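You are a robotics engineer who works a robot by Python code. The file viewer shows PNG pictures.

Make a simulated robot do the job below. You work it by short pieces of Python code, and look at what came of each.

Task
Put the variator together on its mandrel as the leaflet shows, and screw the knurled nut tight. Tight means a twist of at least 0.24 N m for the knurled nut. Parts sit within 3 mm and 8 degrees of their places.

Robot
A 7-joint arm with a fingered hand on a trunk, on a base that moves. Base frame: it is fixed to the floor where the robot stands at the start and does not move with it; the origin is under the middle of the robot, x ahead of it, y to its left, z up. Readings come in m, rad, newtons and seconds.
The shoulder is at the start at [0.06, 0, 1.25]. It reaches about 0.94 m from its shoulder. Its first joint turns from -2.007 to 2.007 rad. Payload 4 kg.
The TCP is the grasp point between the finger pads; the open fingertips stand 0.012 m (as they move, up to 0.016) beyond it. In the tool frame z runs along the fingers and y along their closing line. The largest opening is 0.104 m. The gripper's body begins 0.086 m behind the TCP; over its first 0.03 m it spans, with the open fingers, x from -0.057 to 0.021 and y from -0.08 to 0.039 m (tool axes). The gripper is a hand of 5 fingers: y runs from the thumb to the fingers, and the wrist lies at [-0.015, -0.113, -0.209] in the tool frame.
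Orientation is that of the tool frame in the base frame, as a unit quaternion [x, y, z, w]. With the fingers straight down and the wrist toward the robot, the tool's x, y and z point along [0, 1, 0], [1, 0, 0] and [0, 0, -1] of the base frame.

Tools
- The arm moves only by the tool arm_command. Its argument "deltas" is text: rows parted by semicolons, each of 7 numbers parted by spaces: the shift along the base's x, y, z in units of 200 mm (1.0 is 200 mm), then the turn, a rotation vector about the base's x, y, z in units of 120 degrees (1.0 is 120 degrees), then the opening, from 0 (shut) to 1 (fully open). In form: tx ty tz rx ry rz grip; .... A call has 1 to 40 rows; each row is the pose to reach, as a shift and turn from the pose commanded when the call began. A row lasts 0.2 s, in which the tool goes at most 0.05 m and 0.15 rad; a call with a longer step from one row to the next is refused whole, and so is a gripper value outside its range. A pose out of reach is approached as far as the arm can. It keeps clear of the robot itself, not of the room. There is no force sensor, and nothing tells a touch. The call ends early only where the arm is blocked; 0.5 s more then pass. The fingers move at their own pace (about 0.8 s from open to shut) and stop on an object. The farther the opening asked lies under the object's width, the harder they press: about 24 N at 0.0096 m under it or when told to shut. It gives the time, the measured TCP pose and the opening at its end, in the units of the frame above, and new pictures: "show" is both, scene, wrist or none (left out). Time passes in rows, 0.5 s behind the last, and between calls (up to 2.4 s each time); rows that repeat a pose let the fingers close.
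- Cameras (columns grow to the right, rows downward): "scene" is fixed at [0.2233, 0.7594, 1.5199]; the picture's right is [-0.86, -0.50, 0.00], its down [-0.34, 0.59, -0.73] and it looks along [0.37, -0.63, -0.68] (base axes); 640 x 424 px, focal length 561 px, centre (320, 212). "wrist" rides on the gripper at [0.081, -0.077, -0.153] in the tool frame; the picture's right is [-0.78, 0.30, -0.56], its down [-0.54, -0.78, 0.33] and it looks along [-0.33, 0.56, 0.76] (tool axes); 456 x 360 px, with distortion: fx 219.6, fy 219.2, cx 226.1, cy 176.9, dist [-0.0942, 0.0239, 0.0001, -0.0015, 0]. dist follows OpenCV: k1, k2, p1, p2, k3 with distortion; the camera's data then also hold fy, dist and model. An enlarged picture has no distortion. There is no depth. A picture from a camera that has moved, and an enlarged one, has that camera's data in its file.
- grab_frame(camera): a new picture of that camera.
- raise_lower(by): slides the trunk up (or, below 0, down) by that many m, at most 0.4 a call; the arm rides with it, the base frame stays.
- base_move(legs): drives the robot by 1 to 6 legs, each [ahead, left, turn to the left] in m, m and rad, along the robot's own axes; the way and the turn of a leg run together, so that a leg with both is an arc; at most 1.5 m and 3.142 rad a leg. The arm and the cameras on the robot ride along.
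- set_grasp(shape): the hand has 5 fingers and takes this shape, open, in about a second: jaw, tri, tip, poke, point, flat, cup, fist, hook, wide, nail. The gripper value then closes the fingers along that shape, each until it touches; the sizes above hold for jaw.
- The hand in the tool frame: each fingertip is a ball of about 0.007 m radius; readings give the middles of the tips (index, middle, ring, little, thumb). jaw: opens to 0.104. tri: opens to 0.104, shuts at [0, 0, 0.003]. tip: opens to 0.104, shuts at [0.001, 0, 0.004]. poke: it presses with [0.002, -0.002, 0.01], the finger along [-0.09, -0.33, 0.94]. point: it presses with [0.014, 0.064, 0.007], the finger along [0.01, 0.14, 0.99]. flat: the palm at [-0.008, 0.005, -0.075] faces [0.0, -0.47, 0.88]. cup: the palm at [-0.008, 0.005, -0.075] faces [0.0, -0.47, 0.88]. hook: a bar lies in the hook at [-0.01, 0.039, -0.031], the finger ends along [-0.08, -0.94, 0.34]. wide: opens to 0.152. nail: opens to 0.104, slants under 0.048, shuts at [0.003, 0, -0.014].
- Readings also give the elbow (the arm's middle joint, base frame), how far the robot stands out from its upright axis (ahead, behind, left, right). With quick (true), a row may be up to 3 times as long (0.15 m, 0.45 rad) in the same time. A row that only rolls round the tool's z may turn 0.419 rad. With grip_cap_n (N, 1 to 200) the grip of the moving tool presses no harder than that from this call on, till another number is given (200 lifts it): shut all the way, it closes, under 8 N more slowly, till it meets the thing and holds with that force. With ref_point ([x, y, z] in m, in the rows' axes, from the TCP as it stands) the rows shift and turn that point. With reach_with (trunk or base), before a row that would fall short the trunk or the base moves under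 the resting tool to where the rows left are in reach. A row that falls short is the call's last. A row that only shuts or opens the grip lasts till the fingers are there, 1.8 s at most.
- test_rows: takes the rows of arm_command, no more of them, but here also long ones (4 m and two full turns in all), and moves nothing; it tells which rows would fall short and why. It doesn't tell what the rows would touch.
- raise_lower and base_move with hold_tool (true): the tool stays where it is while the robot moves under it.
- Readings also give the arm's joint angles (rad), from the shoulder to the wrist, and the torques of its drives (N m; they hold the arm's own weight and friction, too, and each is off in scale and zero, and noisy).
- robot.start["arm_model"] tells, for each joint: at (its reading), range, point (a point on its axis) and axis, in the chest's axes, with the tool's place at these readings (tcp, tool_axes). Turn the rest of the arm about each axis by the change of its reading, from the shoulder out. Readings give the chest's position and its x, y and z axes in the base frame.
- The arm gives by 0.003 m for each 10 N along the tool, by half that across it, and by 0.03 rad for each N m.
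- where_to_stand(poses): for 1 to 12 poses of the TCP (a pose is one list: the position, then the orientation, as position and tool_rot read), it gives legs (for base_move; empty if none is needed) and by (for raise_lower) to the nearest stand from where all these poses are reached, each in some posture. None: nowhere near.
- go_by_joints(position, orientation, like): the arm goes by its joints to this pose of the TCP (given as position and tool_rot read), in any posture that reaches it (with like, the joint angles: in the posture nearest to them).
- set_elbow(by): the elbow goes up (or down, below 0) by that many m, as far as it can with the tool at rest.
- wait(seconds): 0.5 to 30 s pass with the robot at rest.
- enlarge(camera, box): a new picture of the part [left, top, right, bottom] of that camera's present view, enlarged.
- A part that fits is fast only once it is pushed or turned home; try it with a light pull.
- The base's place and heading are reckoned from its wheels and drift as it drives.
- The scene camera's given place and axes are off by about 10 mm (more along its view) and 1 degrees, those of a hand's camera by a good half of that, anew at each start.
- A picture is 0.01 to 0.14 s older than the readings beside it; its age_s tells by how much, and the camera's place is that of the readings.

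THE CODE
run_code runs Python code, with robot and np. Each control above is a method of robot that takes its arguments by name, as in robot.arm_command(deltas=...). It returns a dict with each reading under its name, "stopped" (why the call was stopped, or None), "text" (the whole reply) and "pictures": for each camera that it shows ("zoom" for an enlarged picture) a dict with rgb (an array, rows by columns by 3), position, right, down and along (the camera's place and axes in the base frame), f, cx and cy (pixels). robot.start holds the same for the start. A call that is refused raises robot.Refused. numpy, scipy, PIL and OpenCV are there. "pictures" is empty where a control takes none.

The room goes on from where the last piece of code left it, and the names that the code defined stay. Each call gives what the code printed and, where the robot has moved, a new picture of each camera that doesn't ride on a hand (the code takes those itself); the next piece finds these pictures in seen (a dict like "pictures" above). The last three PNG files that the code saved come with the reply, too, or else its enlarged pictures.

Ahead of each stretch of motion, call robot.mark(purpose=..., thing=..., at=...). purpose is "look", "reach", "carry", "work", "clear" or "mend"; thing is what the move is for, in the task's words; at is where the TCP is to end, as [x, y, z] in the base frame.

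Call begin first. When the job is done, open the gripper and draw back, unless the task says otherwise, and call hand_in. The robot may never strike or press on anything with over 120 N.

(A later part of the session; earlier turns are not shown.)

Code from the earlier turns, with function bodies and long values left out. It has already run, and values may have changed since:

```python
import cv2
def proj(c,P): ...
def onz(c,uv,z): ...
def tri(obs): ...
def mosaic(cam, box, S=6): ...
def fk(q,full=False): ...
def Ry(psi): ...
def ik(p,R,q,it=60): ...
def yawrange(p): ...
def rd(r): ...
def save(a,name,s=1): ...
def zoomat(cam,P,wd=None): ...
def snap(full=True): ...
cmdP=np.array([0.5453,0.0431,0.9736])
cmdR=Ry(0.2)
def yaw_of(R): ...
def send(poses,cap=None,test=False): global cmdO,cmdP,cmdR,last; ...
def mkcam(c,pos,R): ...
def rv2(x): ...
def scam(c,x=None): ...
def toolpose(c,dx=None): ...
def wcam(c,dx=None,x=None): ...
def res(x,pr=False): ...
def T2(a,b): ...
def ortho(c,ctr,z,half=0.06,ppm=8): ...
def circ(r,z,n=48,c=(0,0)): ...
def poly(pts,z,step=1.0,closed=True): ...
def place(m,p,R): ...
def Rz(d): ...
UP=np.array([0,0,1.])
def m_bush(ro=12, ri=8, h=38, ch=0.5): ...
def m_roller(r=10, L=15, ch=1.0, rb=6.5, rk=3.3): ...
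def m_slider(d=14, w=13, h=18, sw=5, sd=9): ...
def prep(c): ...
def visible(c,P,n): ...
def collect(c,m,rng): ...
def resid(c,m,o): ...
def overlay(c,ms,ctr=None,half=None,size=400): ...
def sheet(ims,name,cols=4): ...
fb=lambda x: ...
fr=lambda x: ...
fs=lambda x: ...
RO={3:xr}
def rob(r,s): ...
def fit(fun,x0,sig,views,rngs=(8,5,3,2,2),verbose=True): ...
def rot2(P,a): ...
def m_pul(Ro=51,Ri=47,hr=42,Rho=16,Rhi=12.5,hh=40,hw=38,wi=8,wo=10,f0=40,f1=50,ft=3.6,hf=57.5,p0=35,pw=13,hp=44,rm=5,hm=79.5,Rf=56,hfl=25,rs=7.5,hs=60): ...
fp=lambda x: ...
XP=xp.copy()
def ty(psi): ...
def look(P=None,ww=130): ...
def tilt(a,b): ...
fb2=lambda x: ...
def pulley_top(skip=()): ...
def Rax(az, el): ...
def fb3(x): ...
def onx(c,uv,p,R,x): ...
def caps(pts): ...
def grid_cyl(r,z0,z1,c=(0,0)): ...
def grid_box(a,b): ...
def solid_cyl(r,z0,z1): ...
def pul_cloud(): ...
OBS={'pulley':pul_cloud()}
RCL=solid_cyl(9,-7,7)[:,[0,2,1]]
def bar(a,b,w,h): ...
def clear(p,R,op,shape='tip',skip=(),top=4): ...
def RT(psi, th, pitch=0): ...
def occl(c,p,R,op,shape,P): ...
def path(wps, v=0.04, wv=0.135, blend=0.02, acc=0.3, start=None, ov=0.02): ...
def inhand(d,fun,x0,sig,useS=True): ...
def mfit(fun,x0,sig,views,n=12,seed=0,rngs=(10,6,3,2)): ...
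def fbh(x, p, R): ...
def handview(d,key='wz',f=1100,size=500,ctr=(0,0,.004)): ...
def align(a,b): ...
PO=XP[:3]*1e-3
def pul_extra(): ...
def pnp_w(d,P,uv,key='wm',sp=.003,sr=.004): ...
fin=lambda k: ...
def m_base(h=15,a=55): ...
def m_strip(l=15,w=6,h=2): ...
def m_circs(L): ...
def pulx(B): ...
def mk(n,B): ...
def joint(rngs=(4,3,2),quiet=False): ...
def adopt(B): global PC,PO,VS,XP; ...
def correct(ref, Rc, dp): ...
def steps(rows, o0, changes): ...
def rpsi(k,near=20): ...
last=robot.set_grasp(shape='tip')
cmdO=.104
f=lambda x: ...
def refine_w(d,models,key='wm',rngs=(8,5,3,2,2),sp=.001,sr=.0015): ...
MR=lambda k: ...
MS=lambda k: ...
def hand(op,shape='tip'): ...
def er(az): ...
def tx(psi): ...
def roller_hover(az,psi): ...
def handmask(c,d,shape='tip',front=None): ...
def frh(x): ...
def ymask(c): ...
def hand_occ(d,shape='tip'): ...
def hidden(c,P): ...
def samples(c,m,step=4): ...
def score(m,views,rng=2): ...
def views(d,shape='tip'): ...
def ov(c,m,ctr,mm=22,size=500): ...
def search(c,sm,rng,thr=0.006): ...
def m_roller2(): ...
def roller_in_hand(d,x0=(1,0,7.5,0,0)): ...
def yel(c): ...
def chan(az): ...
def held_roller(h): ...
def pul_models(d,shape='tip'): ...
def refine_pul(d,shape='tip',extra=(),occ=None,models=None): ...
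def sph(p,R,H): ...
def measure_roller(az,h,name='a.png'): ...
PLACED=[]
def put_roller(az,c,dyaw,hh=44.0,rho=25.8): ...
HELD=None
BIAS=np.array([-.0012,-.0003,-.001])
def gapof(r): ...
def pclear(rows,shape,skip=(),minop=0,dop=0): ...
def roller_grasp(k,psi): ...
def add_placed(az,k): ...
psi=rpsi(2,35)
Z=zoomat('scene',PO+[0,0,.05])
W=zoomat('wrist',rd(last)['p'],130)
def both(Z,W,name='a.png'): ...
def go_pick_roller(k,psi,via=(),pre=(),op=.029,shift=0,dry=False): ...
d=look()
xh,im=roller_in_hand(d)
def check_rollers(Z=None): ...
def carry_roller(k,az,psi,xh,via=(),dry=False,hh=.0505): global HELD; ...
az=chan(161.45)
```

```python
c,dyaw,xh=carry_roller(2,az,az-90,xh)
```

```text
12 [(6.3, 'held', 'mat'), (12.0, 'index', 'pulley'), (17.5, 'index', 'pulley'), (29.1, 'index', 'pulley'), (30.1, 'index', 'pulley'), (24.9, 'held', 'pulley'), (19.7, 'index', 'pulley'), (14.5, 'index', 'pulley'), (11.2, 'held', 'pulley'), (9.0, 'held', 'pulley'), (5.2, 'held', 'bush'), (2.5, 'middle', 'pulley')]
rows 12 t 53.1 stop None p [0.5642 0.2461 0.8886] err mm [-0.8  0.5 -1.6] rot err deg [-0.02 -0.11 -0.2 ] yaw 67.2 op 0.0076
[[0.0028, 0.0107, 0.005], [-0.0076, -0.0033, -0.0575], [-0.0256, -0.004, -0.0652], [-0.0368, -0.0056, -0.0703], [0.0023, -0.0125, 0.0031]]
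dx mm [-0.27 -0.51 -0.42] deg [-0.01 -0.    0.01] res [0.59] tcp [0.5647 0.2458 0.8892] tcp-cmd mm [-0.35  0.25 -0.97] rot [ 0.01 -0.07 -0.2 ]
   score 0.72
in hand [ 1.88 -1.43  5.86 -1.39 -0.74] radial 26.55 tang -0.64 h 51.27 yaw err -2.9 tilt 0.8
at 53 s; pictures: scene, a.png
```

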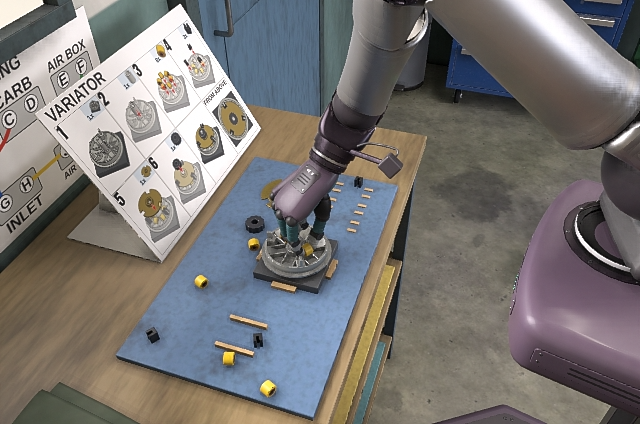

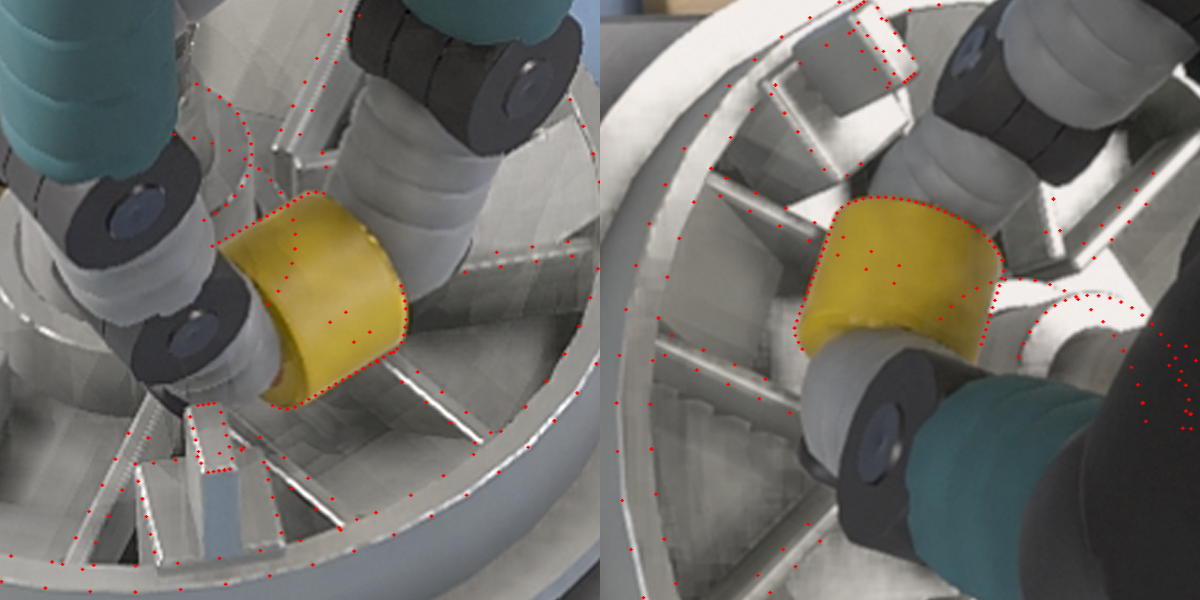

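```python
def put_roller(az,c,dyaw,xh,rho=25.5,tipmin=47.6):
    T=np.array(last['fingertips'])*1e3;hh=max(43.0,tipmin-(xh[2]-max(T[0,2],T[4,2])))
    tgt=PO+er(az)*rho*1e-3+[0,0,hh*1e-3]
    p1,R1=correct(c,Rz(-dyaw*.8),tgt-c)
    mid=(cmdP+p1)/2;mid[:2]=p1[:2];print('release height',hh)
    robot.mark(purpose='carry',thing='variator roller',at=p1.tolist())
    send([(mid,R1,0),(p1,R1,0),(p1,R1,0),(p1,R1,0),(p1,R1,.0225)])
    print(last['fingertips'],gapof(last))
    Z=zoomat('scene',PO+[0,0,.05]);W=zoomat('wrist',rd(last)['p'],130);both(Z,W)
put_roller(az,c,dyaw,xh);add_placed(az,2)
go_pick_roller(5,rpsi(5),dry=True)
```

```text
release height 46.73577095567512
rows 5 t 55.2 stop None p [0.5653 0.2462 0.8842] err mm [-0.5  1.4 -1.5] rot err deg [ 0.    0.   -0.07] yaw 69.6 op 0.0253
[[0.0004, 0.02, 0.0032], [-0.0077, -0.0039, -0.0476], [-0.0245, -0.0065, -0.056], [-0.0375, -0.0075, -0.0624], [-0.0004, -0.0188, 0.0029]] 0.024800000000000003
14 [(3.4, 'middle', 'pulley'), (10.6, 'index', 'pulley'), (16.0, 'thumb', 'pulley'), (22.7, 'thumb', 'pulley'), (26.5, 'thumb', 'pulley'), (52.6, 'thumb', 'pulley'), (56.1, 'index', 's2'), (48.8, 'thumb', 's2'), (47.0, 'thumb', 's2'), (40.1, 'thumb', 's2'), (31.0, 'thumb', 'bar2'), (20.5, 'thumb', 'bar2'), (11.0, 'thumb', 'bar2'), (6.3, 'index', 'mat')]
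at 55 s; pictures: scene, a.png
```

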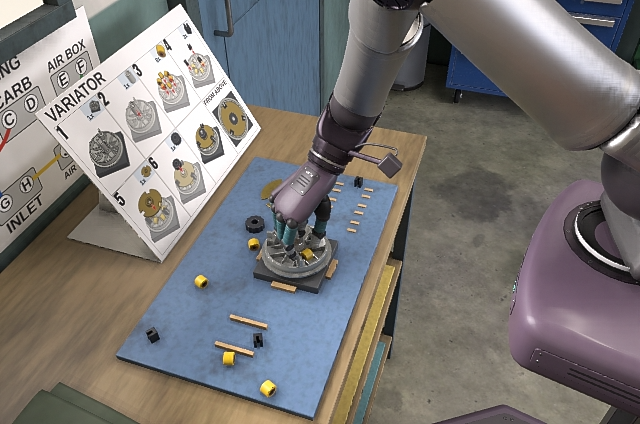

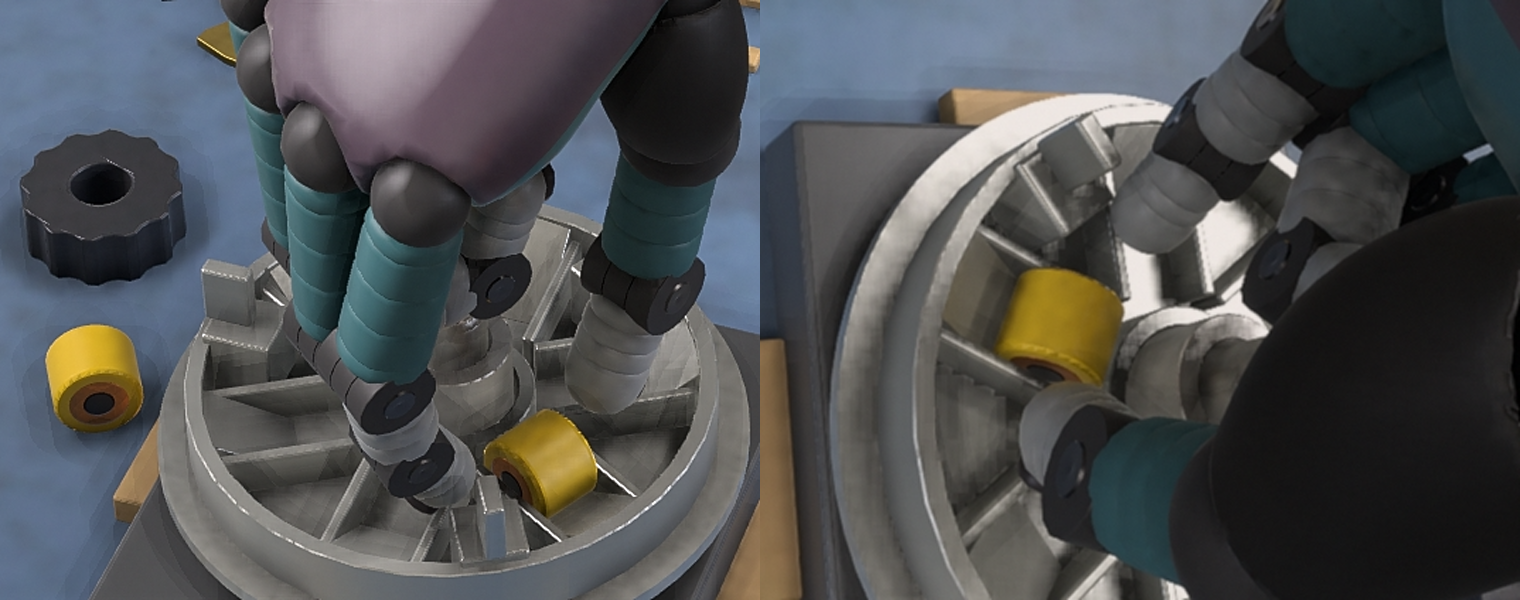

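```python
def roller_grasp(k,psi): return RO[k][:3]*1e-3+[0,0,.0078]-BIAS
def check_rollers(Z=None,extra=()):
    Z=Z or zoomat('scene',PO+[0,0,.04]);c=yel(scam(Z));ms=[]
    occ=[np.c_[circ(.0,z,3)[:1]+PO,[r]] for z,r in[(.039,.012),(.045,.011),(.056,.0075),(.064,.0065),(.07,.006),(.076,.006)]]
    c['occ']=np.concatenate(occ)
    for a in PLACED:
        def f(x):
            m=m_roller2();return place(m,PO+(er(a)*x[0]+er(a+90)*x[1]+UP*x[2])*1e-3,Rz(a+x[3]))
        x=mfit(f,[26.5,0,38,0],[1.2,.4,.15,2],[c],n=4,rngs=(6,3,2));print('channel %.0f'%a,x.round(1));ms.append(f(x))
    return overlay(scam(Z),ms,ctr=PO+[0,0,.04],half=210,size=800)
go_pick_roller(5,rpsi(5),op=.027)
d=look();xh,im=roller_in_hand(d);print(xh)
save(im,'a.png');save(check_rollers(),'b.png')
```

```text
14 [(3.4, 'middle', 'pulley'), (10.7, 'index', 'pulley'), (15.6, 'thumb', 'pulley'), (22.8, 'thumb', 'pulley'), (27.3, 'thumb', 'pulley'), (53.5, 'thumb', 'pulley'), (56.5, 'index', 's2'), (49.6, 'thumb', 's2'), (48.0, 'thumb', 's2'), (41.2, 'thumb', 's2'), (32.0, 'thumb', 'bar2'), (21.5, 'thumb', 'bar2'), (11.9, 'thumb', 'bar2'), (7.3, 'index', 'mat')]
rows 16 t 60.2 stop None p [0.57   0.445  0.8489] err mm [-0.3 -0.9 -1.2] rot err deg [-0.26  0.02 -0.21] yaw 27.1 op 0.0105
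[[0.0004, 0.012, 0.0038], [-0.0085, -0.0037, -0.0534], [-0.025, -0.0075, -0.0616], [-0.0363, -0.0078, -0.0667], [0.0, -0.0113, 0.0029]]
   score 0.82
[ 0.0605  0.6849  7.3557 -1.4247  4.1171]
   score 0.00
channel 341 [26.5  0.  38.   0. ]
   score 0.00
channel 161 [26.5  0.  38.   0. ]
at 60 s; pictures: scene, a.png, b.png
```

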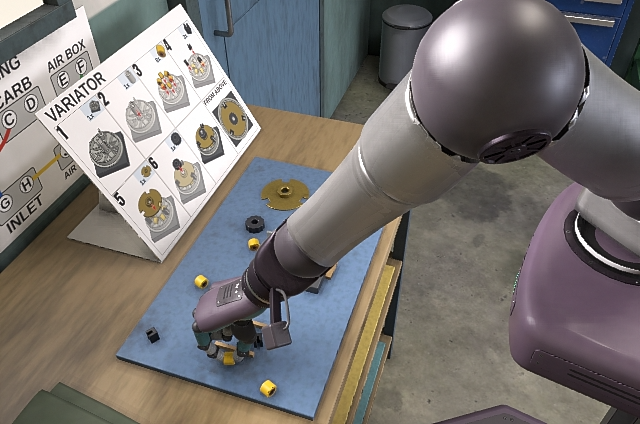

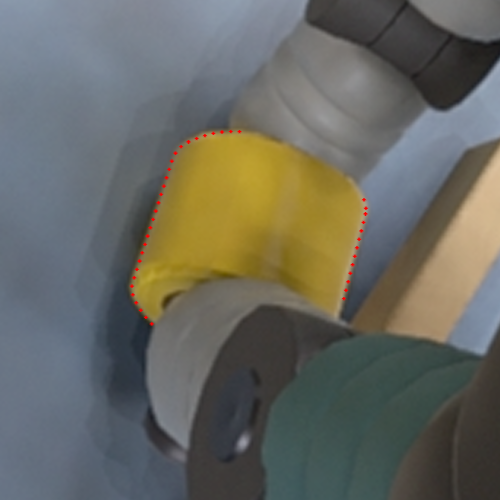

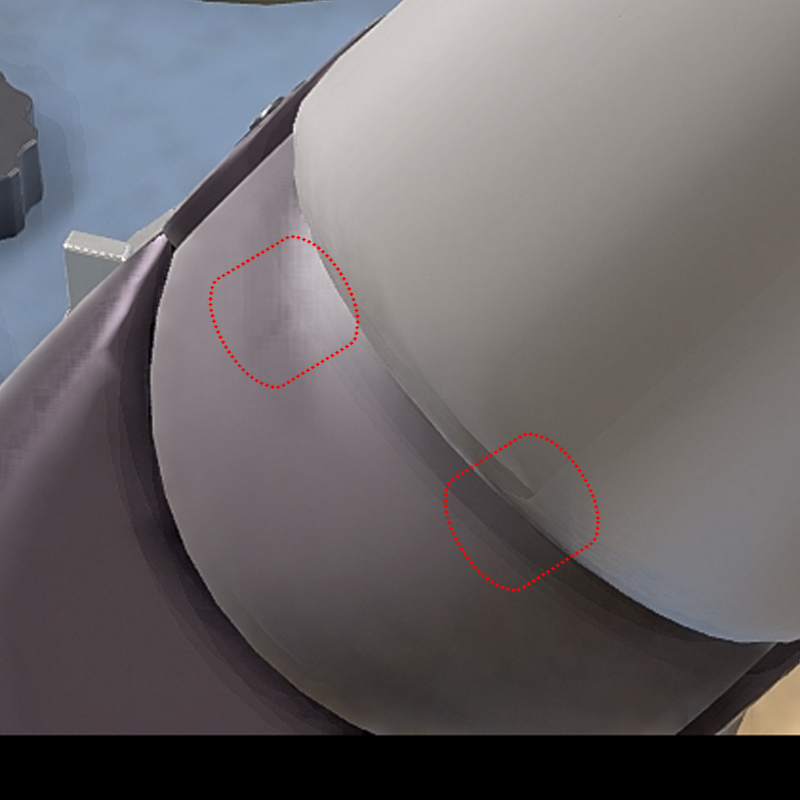

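```python
def carry_roller(k,az,psi,xh,via=(),dry=False,hh=.0505,lift=.06):
    global HELD
    h=xh[:3];psi=psi-1.2
    t=PO+er(az)*.0256+[0,0,hh]-Ry(psi)@h*1e-3-BIAS
    HELD=held_roller(h);OBS.pop('r%d'%k,None)
    rows=path([(cmdP+[0,0,.016],None,0,.008),(cmdP+[0,0,lift],None,0,.025)]+list(via)+[(t+[0,0,.03],psi,0),(t,psi,0,.011)],v=.032,blend=.025,acc=.3)
    cl=[clear(p,R,.01,'tip',[],1)[0] for p,R,o in rows];print(len(rows),cl);HELD=None
    if dry or min(cl[:-1])[0]<3 or cl[-1][0]<0:print('not sent');return
    robot.mark(purpose='carry',thing='variator roller',at=(t-[0,0,.006]).tolist())
    send(rows);print(last['fingertips'])
    return measure_roller(az,h)
az=chan(101.45)
out=carry_roller(5,az,az-90,xh)
```

```text
13 [(7.0, 'held', 'mat'), (14.9, 'held', 'bar2'), (26.5, 'held', 'bar2'), (47.2, 'held', 'bar2'), (49.4, 'held', 's2'), (50.9, 'held', 's2'), (61.6, 'held', 'bar1'), (43.2, 'held', 'pulley'), (27.0, 'thumb', 'pulley'), (18.9, 'held', 'pulley'), (10.1, 'held', 'pulley'), (6.1, 'thumb', 'pulley'), (4.0, 'middle', 'pulley')]
rows 13 t 63.3 stop None p [0.5822 0.2617 0.8917] err mm [-0.6  0.3  0.8] rot err deg [-0.1   0.23  0.14] yaw 10.4 op 0.0105
[[0.0004, 0.012, 0.0038], [-0.0085, -0.0028, -0.058], [-0.0249, -0.005, -0.0653], [-0.0373, -0.0058, -0.0704], [0.0, -0.0115, 0.0027]]
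dx mm [-0.1  -0.57 -0.14] deg [-0.01  0.01  0.02] res [0.54] tcp [0.5827 0.2609 0.8911] tcp-cmd mm [-0.11 -0.49  0.19] rot [-0.21  0.18  0.16]
   score 0.84
in hand [ 0.13  0.99  7.06 -2.46  2.02] radial 25.25 tang -1.31 h 51.98 yaw err 1.4 tilt -2.2
at 63 s; pictures: scene, a.png
```

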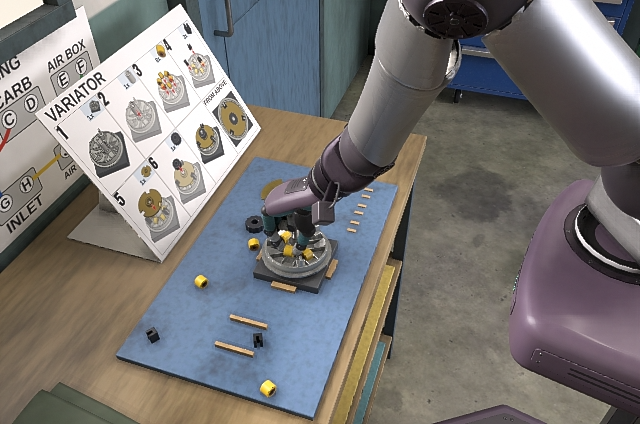

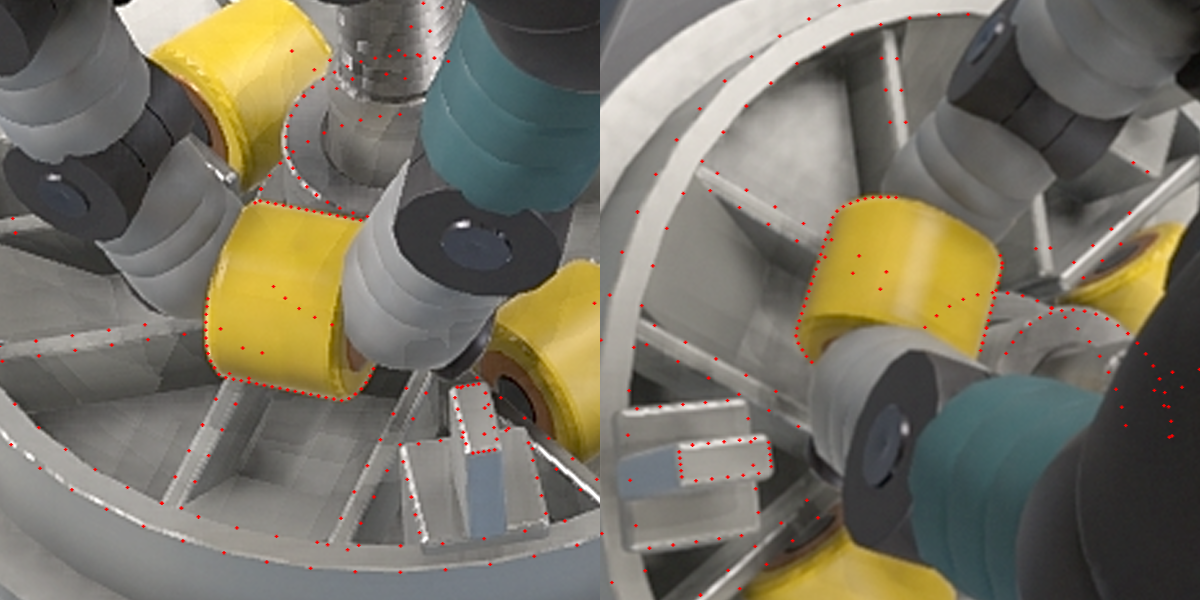

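```python
def put_roller(az,c,dyaw,xh,rho=25.5,tipmin=48.0):
    T=np.array(last['fingertips'])*1e3;hh=max(43.0,tipmin-(xh[2]-max(T[0,2],T[4,2])))
    tgt=PO+er(az)*rho*1e-3+[0,0,hh*1e-3]
    p1,R1=correct(c,Rz(-dyaw*.8),tgt-c)
    mid=(cmdP+p1)/2;mid[:2]=p1[:2];op=last['opening']+.009;print('release height',hh,op)
    robot.mark(purpose='carry',thing='variator roller',at=p1.tolist())
    send([(mid,R1,0),(p1,R1,0),(p1,R1,0),(p1,R1,0),(p1,R1,op)])
    print(last['fingertips'],gapof(last))
    Z=zoomat('scene',PO+[0,0,.05]);W=zoomat('wrist',rd(last)['p'],130);both(Z,W)
put_roller(az,*out);add_placed(az,5)
go_pick_roller(6,rpsi(6,0),op=.027,dry=True)
```

```text
release height 44.740570879857955 0.0195
rows 5 t 65.4 stop None p [0.5814 0.2606 0.8831] err mm [-0.1 -0.8 -0.6] rot err deg [-0.17  0.15  0.05] yaw 9.2 op 0.0179
[[0.0007, 0.0162, 0.004], [-0.0085, -0.0028, -0.058], [-0.0249, -0.005, -0.0653], [-0.0373, -0.0058, -0.0704], [0.0007, -0.0135, 0.0022]] 0.0157
14 [(2.1, 'thumb', 'pulley'), (8.1, 'thumb', 'pulley'), (20.6, 'thumb', 'pulley'), (27.9, 'thumb', 'pulley'), (51.5, 'index', 'pulley'), (63.1, 'index', 's2'), (52.2, 'index', 's2'), (52.3, 'index', 's2'), (61.8, 'index', 'mat'), (48.7, 'index', 'mat'), (36.8, 'index', 'mat'), (25.4, 'index', 'mat'), (13.9, 'index', 'mat'), (7.1, 'index', 'mat')]
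at 65 s; pictures: scene, a.png
```

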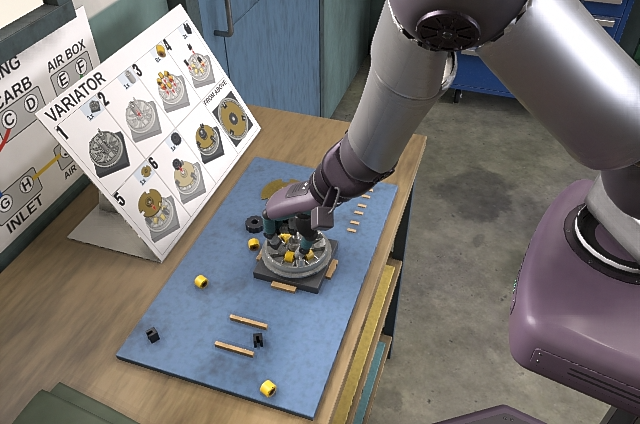

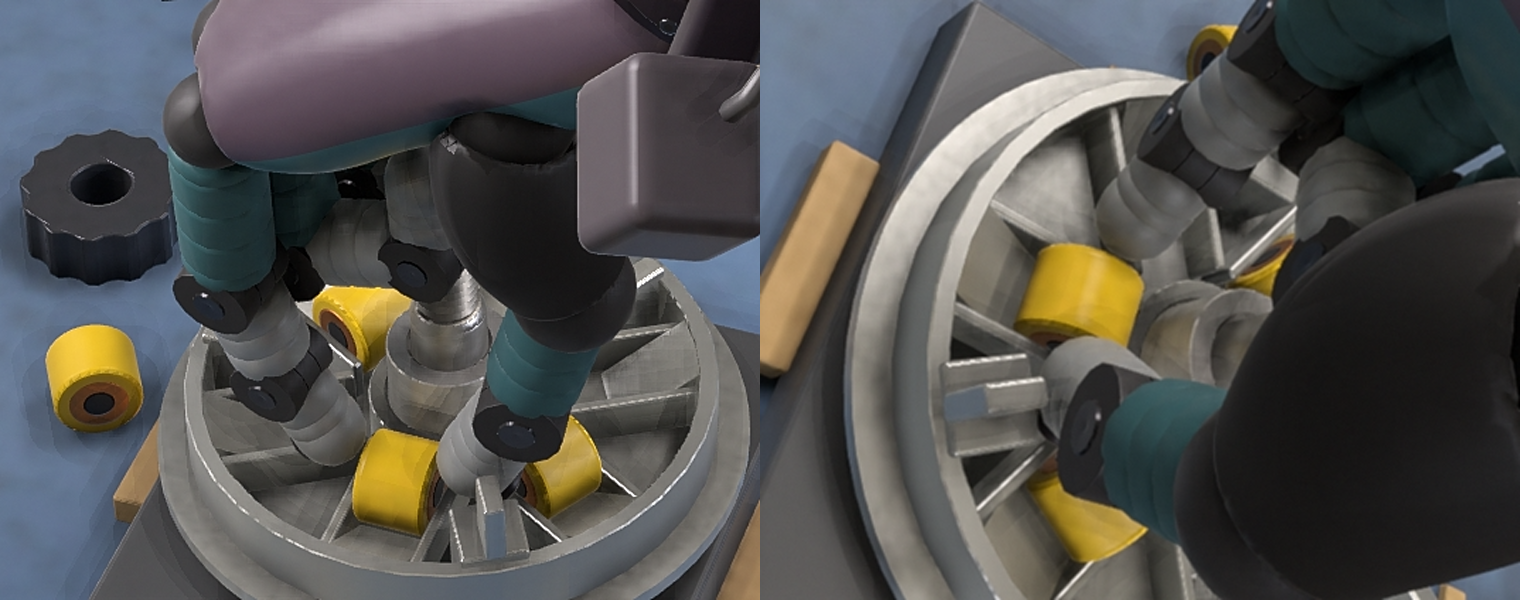

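```python
go_pick_roller(6,rpsi(6,0),op=.027)
d=look();xh,im=roller_in_hand(d);print(xh);save(im,'b.png')
az=chan(281.45)
out=None
if .005<last['opening']<.017 and 4<xh[2]<10:
    out=carry_roller(6,az,az-270,xh,via=[([.553,.255,.942],6,0)],lift=.07)
```

```text
14 [(2.1, 'thumb', 'pulley'), (8.1, 'thumb', 'pulley'), (20.6, 'thumb', 'pulley'), (27.9, 'thumb', 'pulley'), (51.5, 'index', 'pulley'), (63.1, 'index', 's2'), (52.2, 'index', 's2'), (52.3, 'index', 's2'), (61.8, 'index', 'mat'), (48.7, 'index', 'mat'), (36.8, 'index', 'mat'), (25.4, 'index', 'mat'), (13.9, 'index', 'mat'), (7.1, 'index', 'mat')]
rows 16 t 70.3 stop None p [0.4945 0.4572 0.8496] err mm [-2.   0.1 -0.3] rot err deg [0.1  0.23 0.04] yaw -11.4 op 0.0058
[[0.0022, 0.0112, 0.0049], [-0.0082, -0.0032, -0.0541], [-0.025, -0.0064, -0.0622], [-0.036, -0.0072, -0.0679], [0.0004, -0.0116, 0.0031]]
   score 0.55
[ 0.7758 -0.0983  9.8513 -0.054   1.6182]
16 [(4.5, 'held', 'mat'), (13.5, 'held', 'mat'), (28.0, 'held', 'mat'), (51.0, 'held', 'mat'), (70.4, 'held', 'mat'), (64.1, 'held', 's2'), (67.0, 'held', 's2'), (75.8, 'held', 'pulley'), (50.1, 'held', 'pulley'), (33.4, 'held', 'pulley'), (27.5, 'index', 'pulley'), (3.3, 'held', 'pulley'), (4.6, 'held', 'pulley'), (10.0, 'held', 'pulley'), (6.3, 'held', 'bush'), (4.6, 'held', 'bush')]
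rows 16 t 74.0 stop None p [0.5917 0.2121 0.8935] err mm [-2.2  1.4  0.1] rot err deg [-0.01  0.16 -0.11] yaw 10.1 op 0.0052
[[0.0022, 0.0112, 0.0049], [-0.0071, -0.0026, -0.0589], [-0.0252, -0.0032, -0.0653], [-0.0372, -0.005, -0.0713], [0.0011, -0.012, 0.0021]]
dx mm [-0.61  0.57 -0.06] deg [-0.01  0.01  0.  ] res [0.52] tcp [0.5929 0.2118 0.8941] tcp-cmd mm [-0.93  1.11  0.62] rot [-0.04  0.08  0.05]
   score 0.51
in hand [ 1.86 -0.48  8.89 -0.45  0.62] radial 23.19 tang 0.17 h 53.09 yaw err -0.7 tilt -0.7
at 74 s; pictures: scene, b.png, a.png
```

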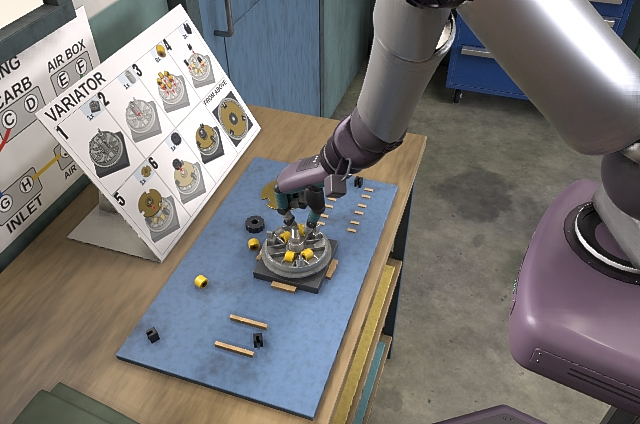

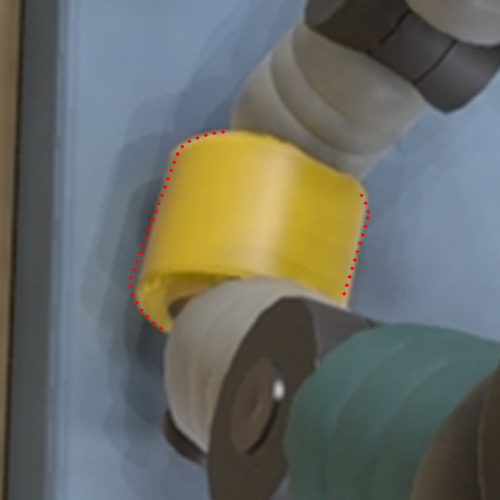

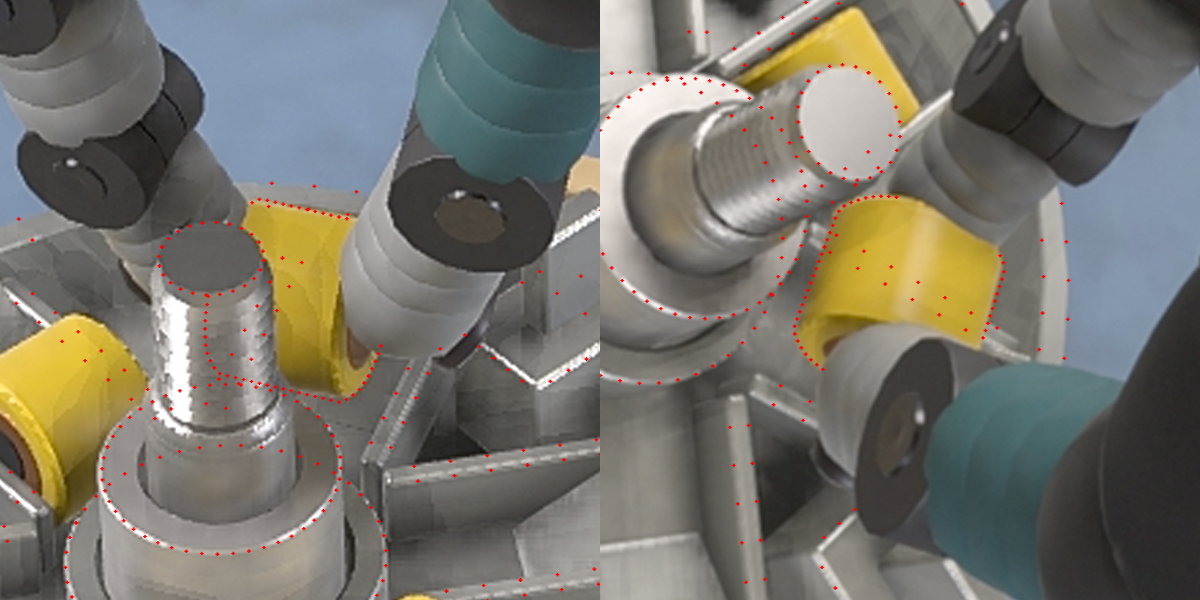

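```python
put_roller(az,*out,rho=26.0);add_placed(az,6)
go_pick_roller(3,rpsi(3,-10),op=.027,via=[([.62,.255,.945],3,None)],dry=True)
```

```text
release height 44.01416153493728 0.014199999999999999
rows 5 t 76.2 stop None p [0.5941 0.2104 0.8875] err mm [-0.2  2.5  3.1] rot err deg [ 0.   0.  -0.1] yaw 10.7 op 0.0135
[[0.0017, 0.0144, 0.005], [-0.0071, -0.0026, -0.0589], [-0.0252, -0.0032, -0.0653], [-0.0372, -0.005, -0.0713], [0.0011, -0.0154, 0.0027]] 0.0158
13 [(3.0, 'thumb', 'pulley'), (9.0, 'thumb', 'pulley'), (14.4, 'thumb', 'pulley'), (15.3, 'thumb', 'pulley'), (34.0, 'thumb', 'pulley'), (49.6, 'thumb', 'pulley'), (62.3, 'thumb', 'pulley'), (65.3, 'index', 'mat'), (50.4, 'index', 'mat'), (37.9, 'index', 'mat'), (26.1, 'index', 'mat'), (14.3, 'index', 'mat'), (7.1, 'index', 'mat')]
at 76 s; pictures: scene, a.png
```

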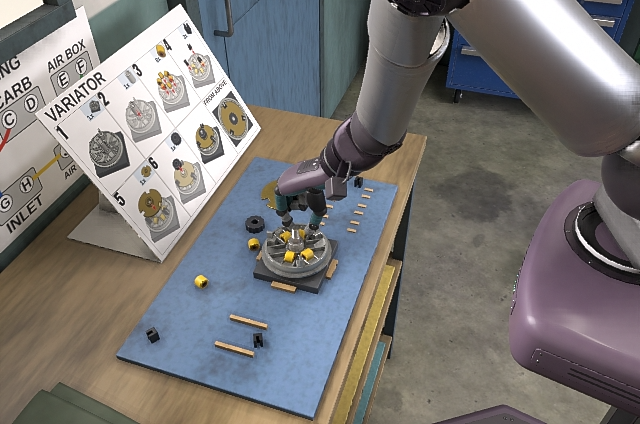

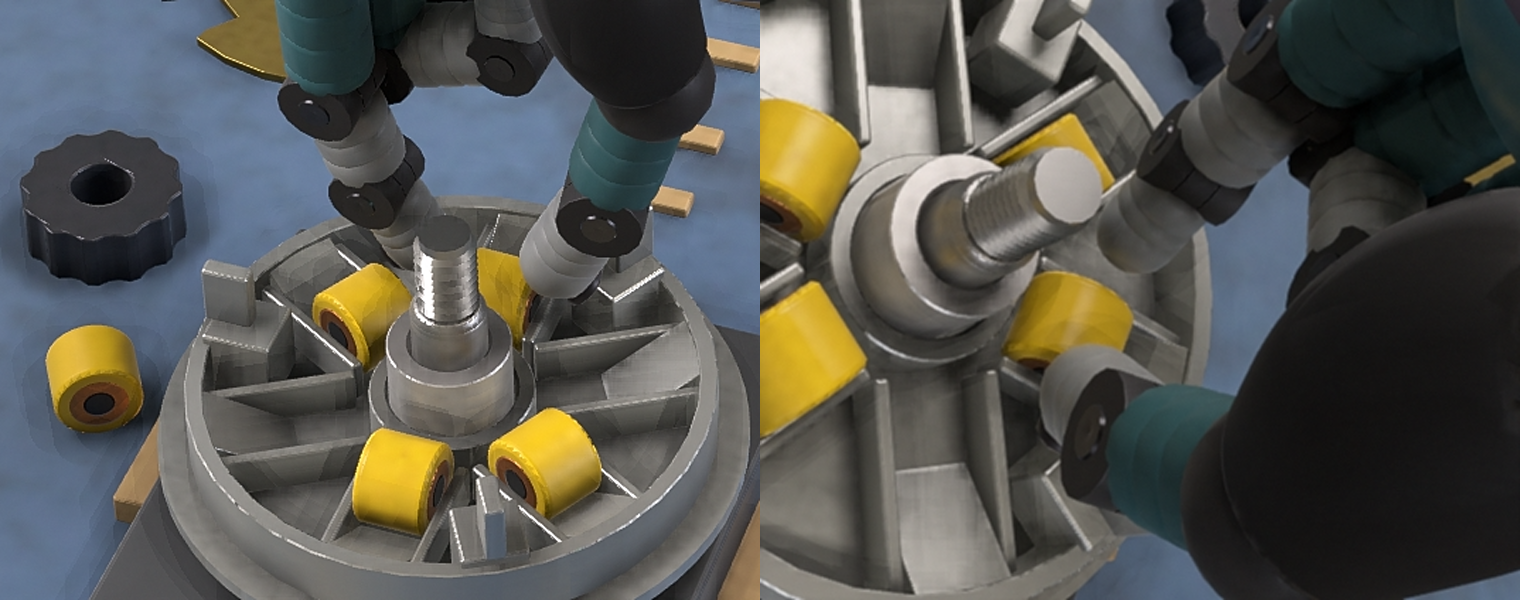

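```python
def roller_grasp(k,psi): return RO[k][:3]*1e-3+[0,0,.0072]-BIAS
go_pick_roller(3,rpsi(3,-10),op=.027,via=[([.622,.252,.945],3,None)])
d=look();xh,im=roller_in_hand(d);print(xh);save(im,'b.png');save(check_rollers(),'c.png')
az=chan(41.45)
out=None
if .003<last['opening']<.017 and 4<xh[2]<10:
    out=carry_roller(3,az,az-90,xh,lift=.065)
```

```text
13 [(3.0, 'thumb', 'pulley'), (9.0, 'thumb', 'pulley'), (14.6, 'thumb', 'pulley'), (15.6, 'thumb', 'pulley'), (34.1, 'thumb', 'pulley'), (49.2, 'thumb', 'pulley'), (62.0, 'thumb', 'pulley'), (64.7, 'index', 'mat'), (49.9, 'index', 'mat'), (37.3, 'index', 'mat'), (25.5, 'index', 'mat'), (13.7, 'index', 'mat'), (6.5, 'index', 'mat')]
rows 15 t 81.0 stop None p [0.6922 0.3565 0.8484] err mm [-1.1  1.8 -0.9] rot err deg [0.18 0.15 0.13] yaw -11.0 op 0.0087
[[0.0008, 0.0085, 0.0034], [-0.009, -0.0034, -0.0532], [-0.0254, -0.0062, -0.0611], [-0.036, -0.0067, -0.0671], [0.0006, -0.014, 0.0021]]
   score 0.69
[-2.3033 -2.1532  7.4995 -0.2333  5.3844]
   score 0.54
channel 341 [26.4 -0.3 38.  -0.4]
   score 0.69
channel 161 [26.4  0.8 38.1  0. ]
   score 0.73
channel 101 [24.8 -0.6 38.  -0. ]
   score 0.50
channel 281 [26.6 -0.1 38.  -0.9]
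13 [(5.9, 'held', 'mat'), (14.3, 'held', 'mat'), (27.7, 'held', 'mat'), (49.3, 'held', 'mat'), (65.5, 'held', 'mat'), (64.7, 'held', 'pulley'), (45.8, 'held', 'pulley'), (32.0, 'held', 'pulley'), (23.2, 'held', 'pulley'), (17.6, 'index', 'pulley'), (9.2, 'index', 'pulley'), (1.3, 'index', 'pulley'), (-1.1, 'index', 'pulley')]
not sent
at 81 s; pictures: scene, b.png, c.png
```

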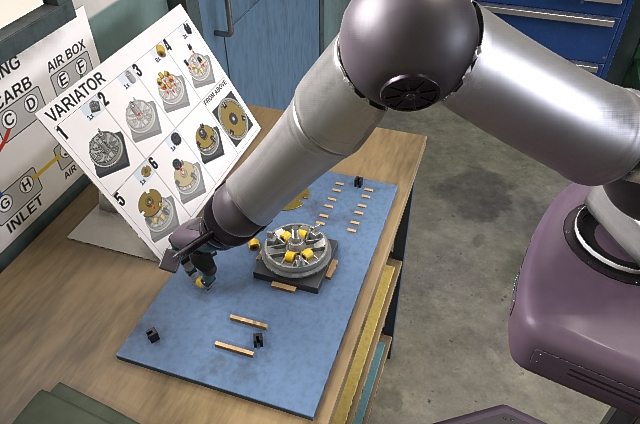

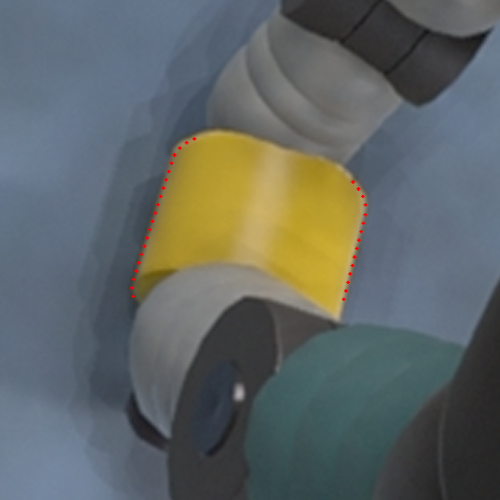

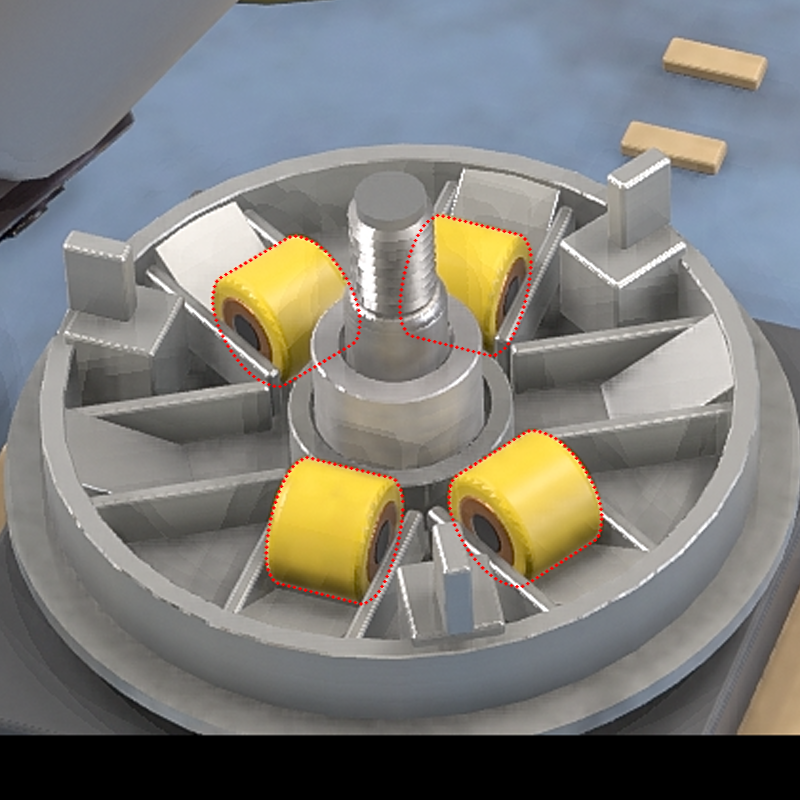

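```python
az=chan(221.45)
out=carry_roller(3,az,az-270,xh,lift=.07,via=[([.60,.262,.945],-36,0),([.570,.224,.94],-46,0)])
```

```text
14 [(6.3, 'held', 'mat'), (15.3, 'held', 'mat'), (29.8, 'held', 'mat'), (52.8, 'held', 'mat'), (73.4, 'held', 'mat'), (64.3, 'held', 'pulley'), (50.1, 'held', 'pulley'), (36.8, 'held', 'pulley'), (16.6, 'held', 'pulley'), (12.7, 'held', 'pulley'), (9.8, 'held', 'pulley'), (9.1, 'held', 'pulley'), (5.3, 'held', 'bush'), (2.5, 'index', 'p6')]
rows 14 t 84.4 stop None p [0.5723 0.2191 0.8905] err mm [-0.2 -0.3 -0.6] rot err deg [0.18 0.19 0.1 ] yaw -49.7 op 0.0087
[[0.0008, 0.0085, 0.0034], [-0.0082, -0.0021, -0.0588], [-0.0251, -0.0043, -0.0654], [-0.0369, -0.0053, -0.0712], [0.0006, -0.014, 0.0021]]
dx mm [0.09 0.14 1.14] deg [-0.03 -0.   -0.02] res [0.67] tcp [0.5726 0.2191 0.8909] tcp-cmd mm [ 0.11 -0.26 -0.14] rot [0.24 0.18 0.18]
   score 0.70
in hand [-2.29 -1.77  7.8  -1.41  3.98] radial 24.59 tang 1.18 h 51.06 yaw err 0.4 tilt -4.3
at 84 s; pictures: scene, a.png
```

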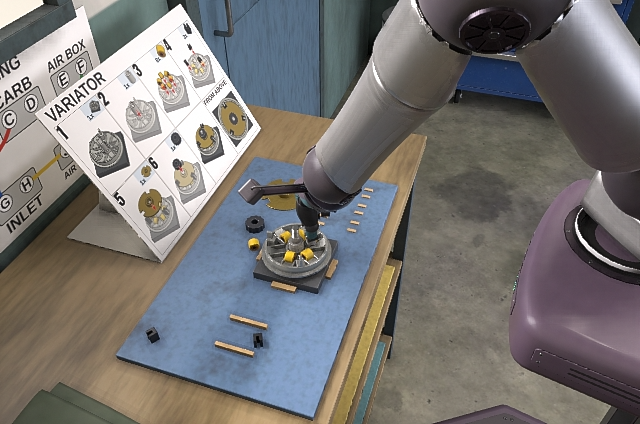

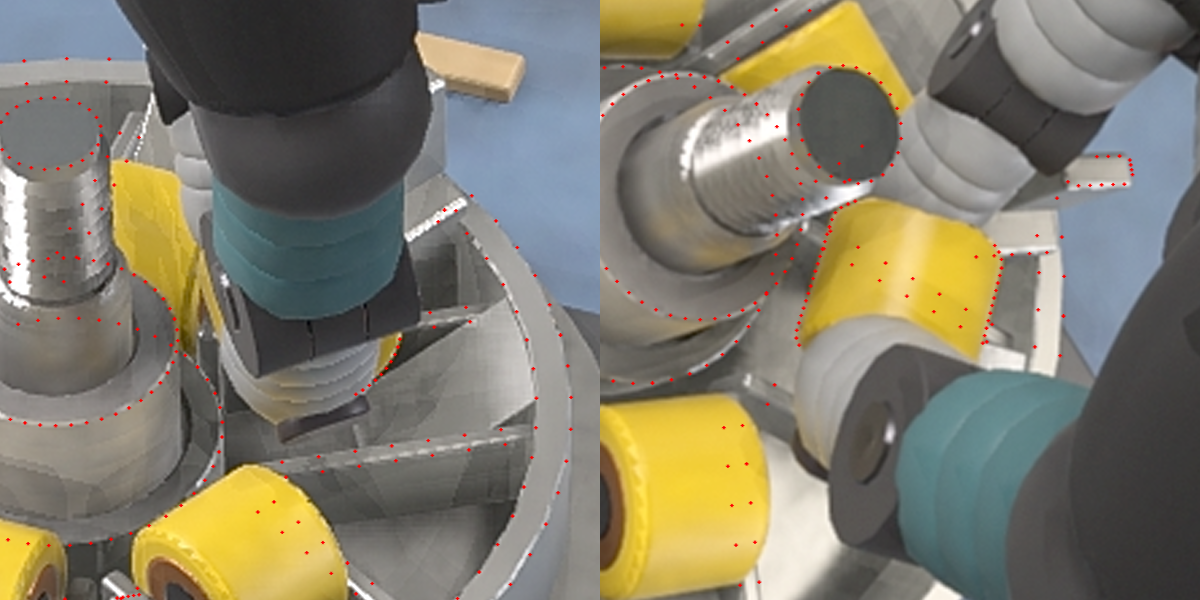

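```python
c,dyaw,xh=out
put_roller(az,c-.0003*ty(-49),dyaw,xh,rho=26.8,tipmin=48.5);add_placed(az,3)
for psi in(-47,):
  for sh in(0,.002):
    for th in(0,-15,15,-30):
        R=RT(psi,th);p=RO[1][:3]*1e-3-R[:,2]*.007+sh*ty(psi)
        print(psi,sh,th,clear(p,R,.022,'tip',['r1'],3))
```

```text
release height 44.09597951629435 0.0177
rows 5 t 86.5 stop None p [0.5708 0.2192 0.8825] err mm [ 0.5  0.6 -1.6] rot err deg [ 0.18  0.19 -0.06] yaw -50.1 op 0.022
[[0.0013, 0.0142, 0.0033], [-0.0082, -0.0021, -0.0588], [-0.0251, -0.0043, -0.0654], [-0.0369, -0.0053, -0.0712], [0.0, -0.0176, 0.0017]] 0.017800000000000003
-47 0 0 [(-0.2, 'thumb', 'stops'), (2.5, 'thumb', 'pulley'), (5.0, 'index', 'mat')]
-47 0 -15 [(-3.1, 'thumb', 'pulley'), (-0.9, 'thumb', 'stops'), (-0.1, 'ring', 'pulley')]
-47 0 15 [(0.3, 'thumb', 'stops'), (4.7, 'index', 'mat'), (5.4, 'thumb', 'mat')]
-47 0 -30 [(-9.0, 'thumb', 'pulley'), (-8.2, 'ring', 'pulley'), (-7.9, 'little', 'pulley')]
-47 0.002 0 [(0.4, 'thumb', 'stops'), (3.1, 'thumb', 'pulley'), (5.0, 'index', 'mat')]
-47 0.002 -15 [(-2.5, 'thumb', 'pulley'), (-0.3, 'thumb', 'stops'), (0.2, 'ring', 'pulley')]
-47 0.002 15 [(1.0, 'thumb', 'stops'), (4.7, 'index', 'mat'), (5.4, 'thumb', 'mat')]
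-47 0.002 -30 [(-9.6, 'thumb', 'pulley'), (-7.9, 'ring', 'pulley'), (-7.7, 'little', 'pulley')]
at 87 s; pictures: scene, a.png
```

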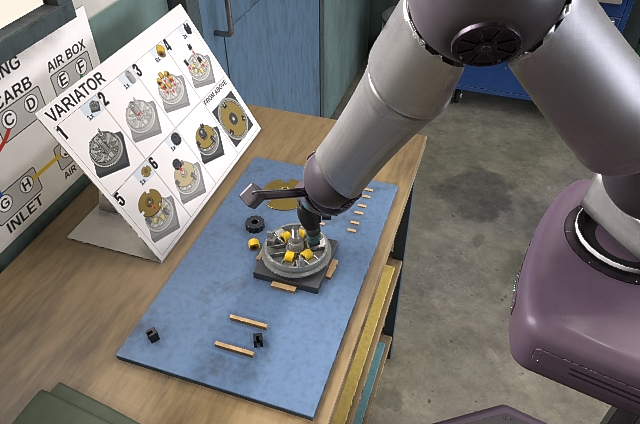

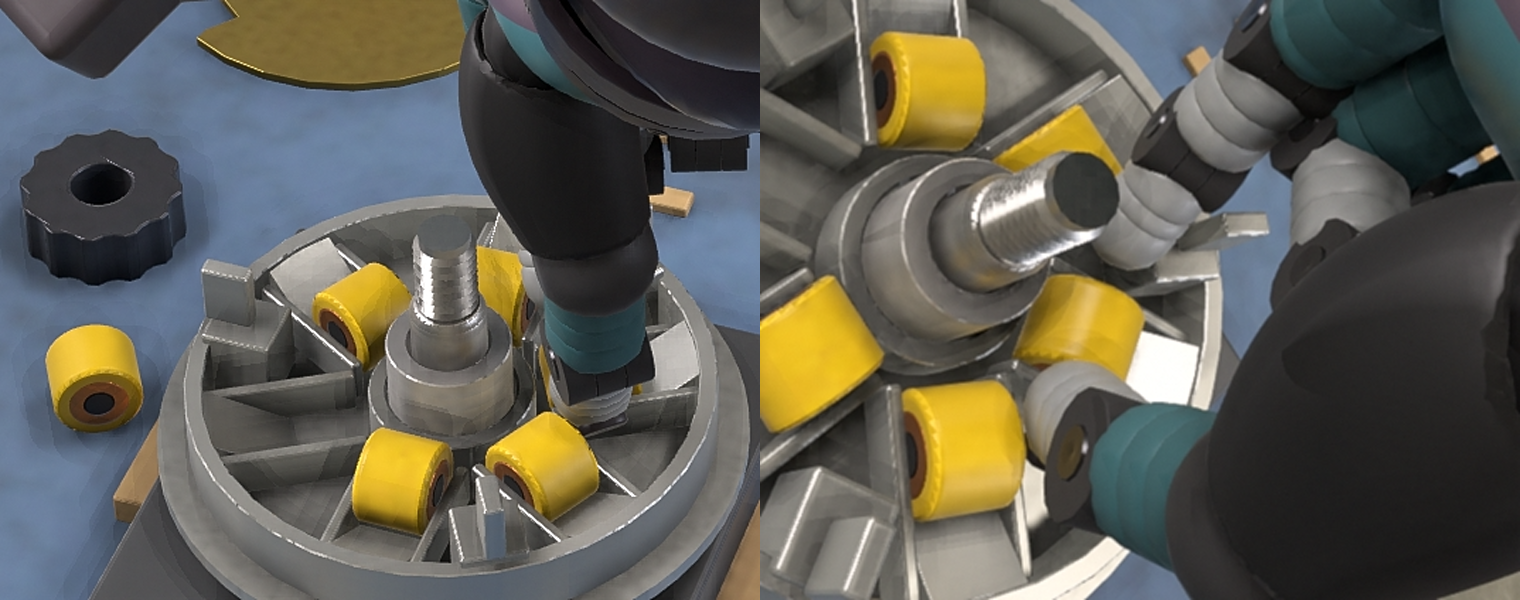

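```python
def roller_grasp(k,psi): return RO[k][:3]*1e-3+[0,0,.0077]+.0006*tx(psi)-BIAS
BIAS=np.array([-.0006,.0002,-.0008])
go_pick_roller(1,rpsi(1,-47),op=.0245,shift=.0012,via=[([.605,.222,.942],None,None),([.655,.24,.935],-47,None)])
d=look();xh,im=roller_in_hand(d);print(xh);save(im,'b.png');save(d['wm']['rgb'],'a.png')
```

```text
12 [(2.5, 'thumb', 'p3'), (9.1, 'index', 'pulley'), (11.6, 'thumb', 'pulley'), (14.3, 'thumb', 'pulley'), (26.5, 'thumb', 'pulley'), (30.4, 'thumb', 'pulley'), (18.0, 'thumb', 'pulley'), (15.3, 'thumb', 'pulley'), (13.7, 'thumb', 'pulley'), (9.9, 'thumb', 'pulley'), (6.6, 'thumb', 'pulley'), (2.6, 'thumb', 'stops')]
rows 14 t 91.0 stop None p [0.6679 0.2432 0.8493] err mm [-1.6 -1.2 -0.1] rot err deg [ 0.24  0.34 -0.26] yaw -47.3 op 0.0035
[[0.0068, 0.0051, 0.0039], [-0.0092, -0.0046, -0.0537], [-0.0253, -0.0071, -0.0611], [-0.0358, -0.0069, -0.0674], [-0.0081, -0.007, 0.001]]
   score 0.06
[-1.2103 -0.6764  5.7195  0.392  -1.3306]
at 91 s; pictures: scene, b.png, a.png
```

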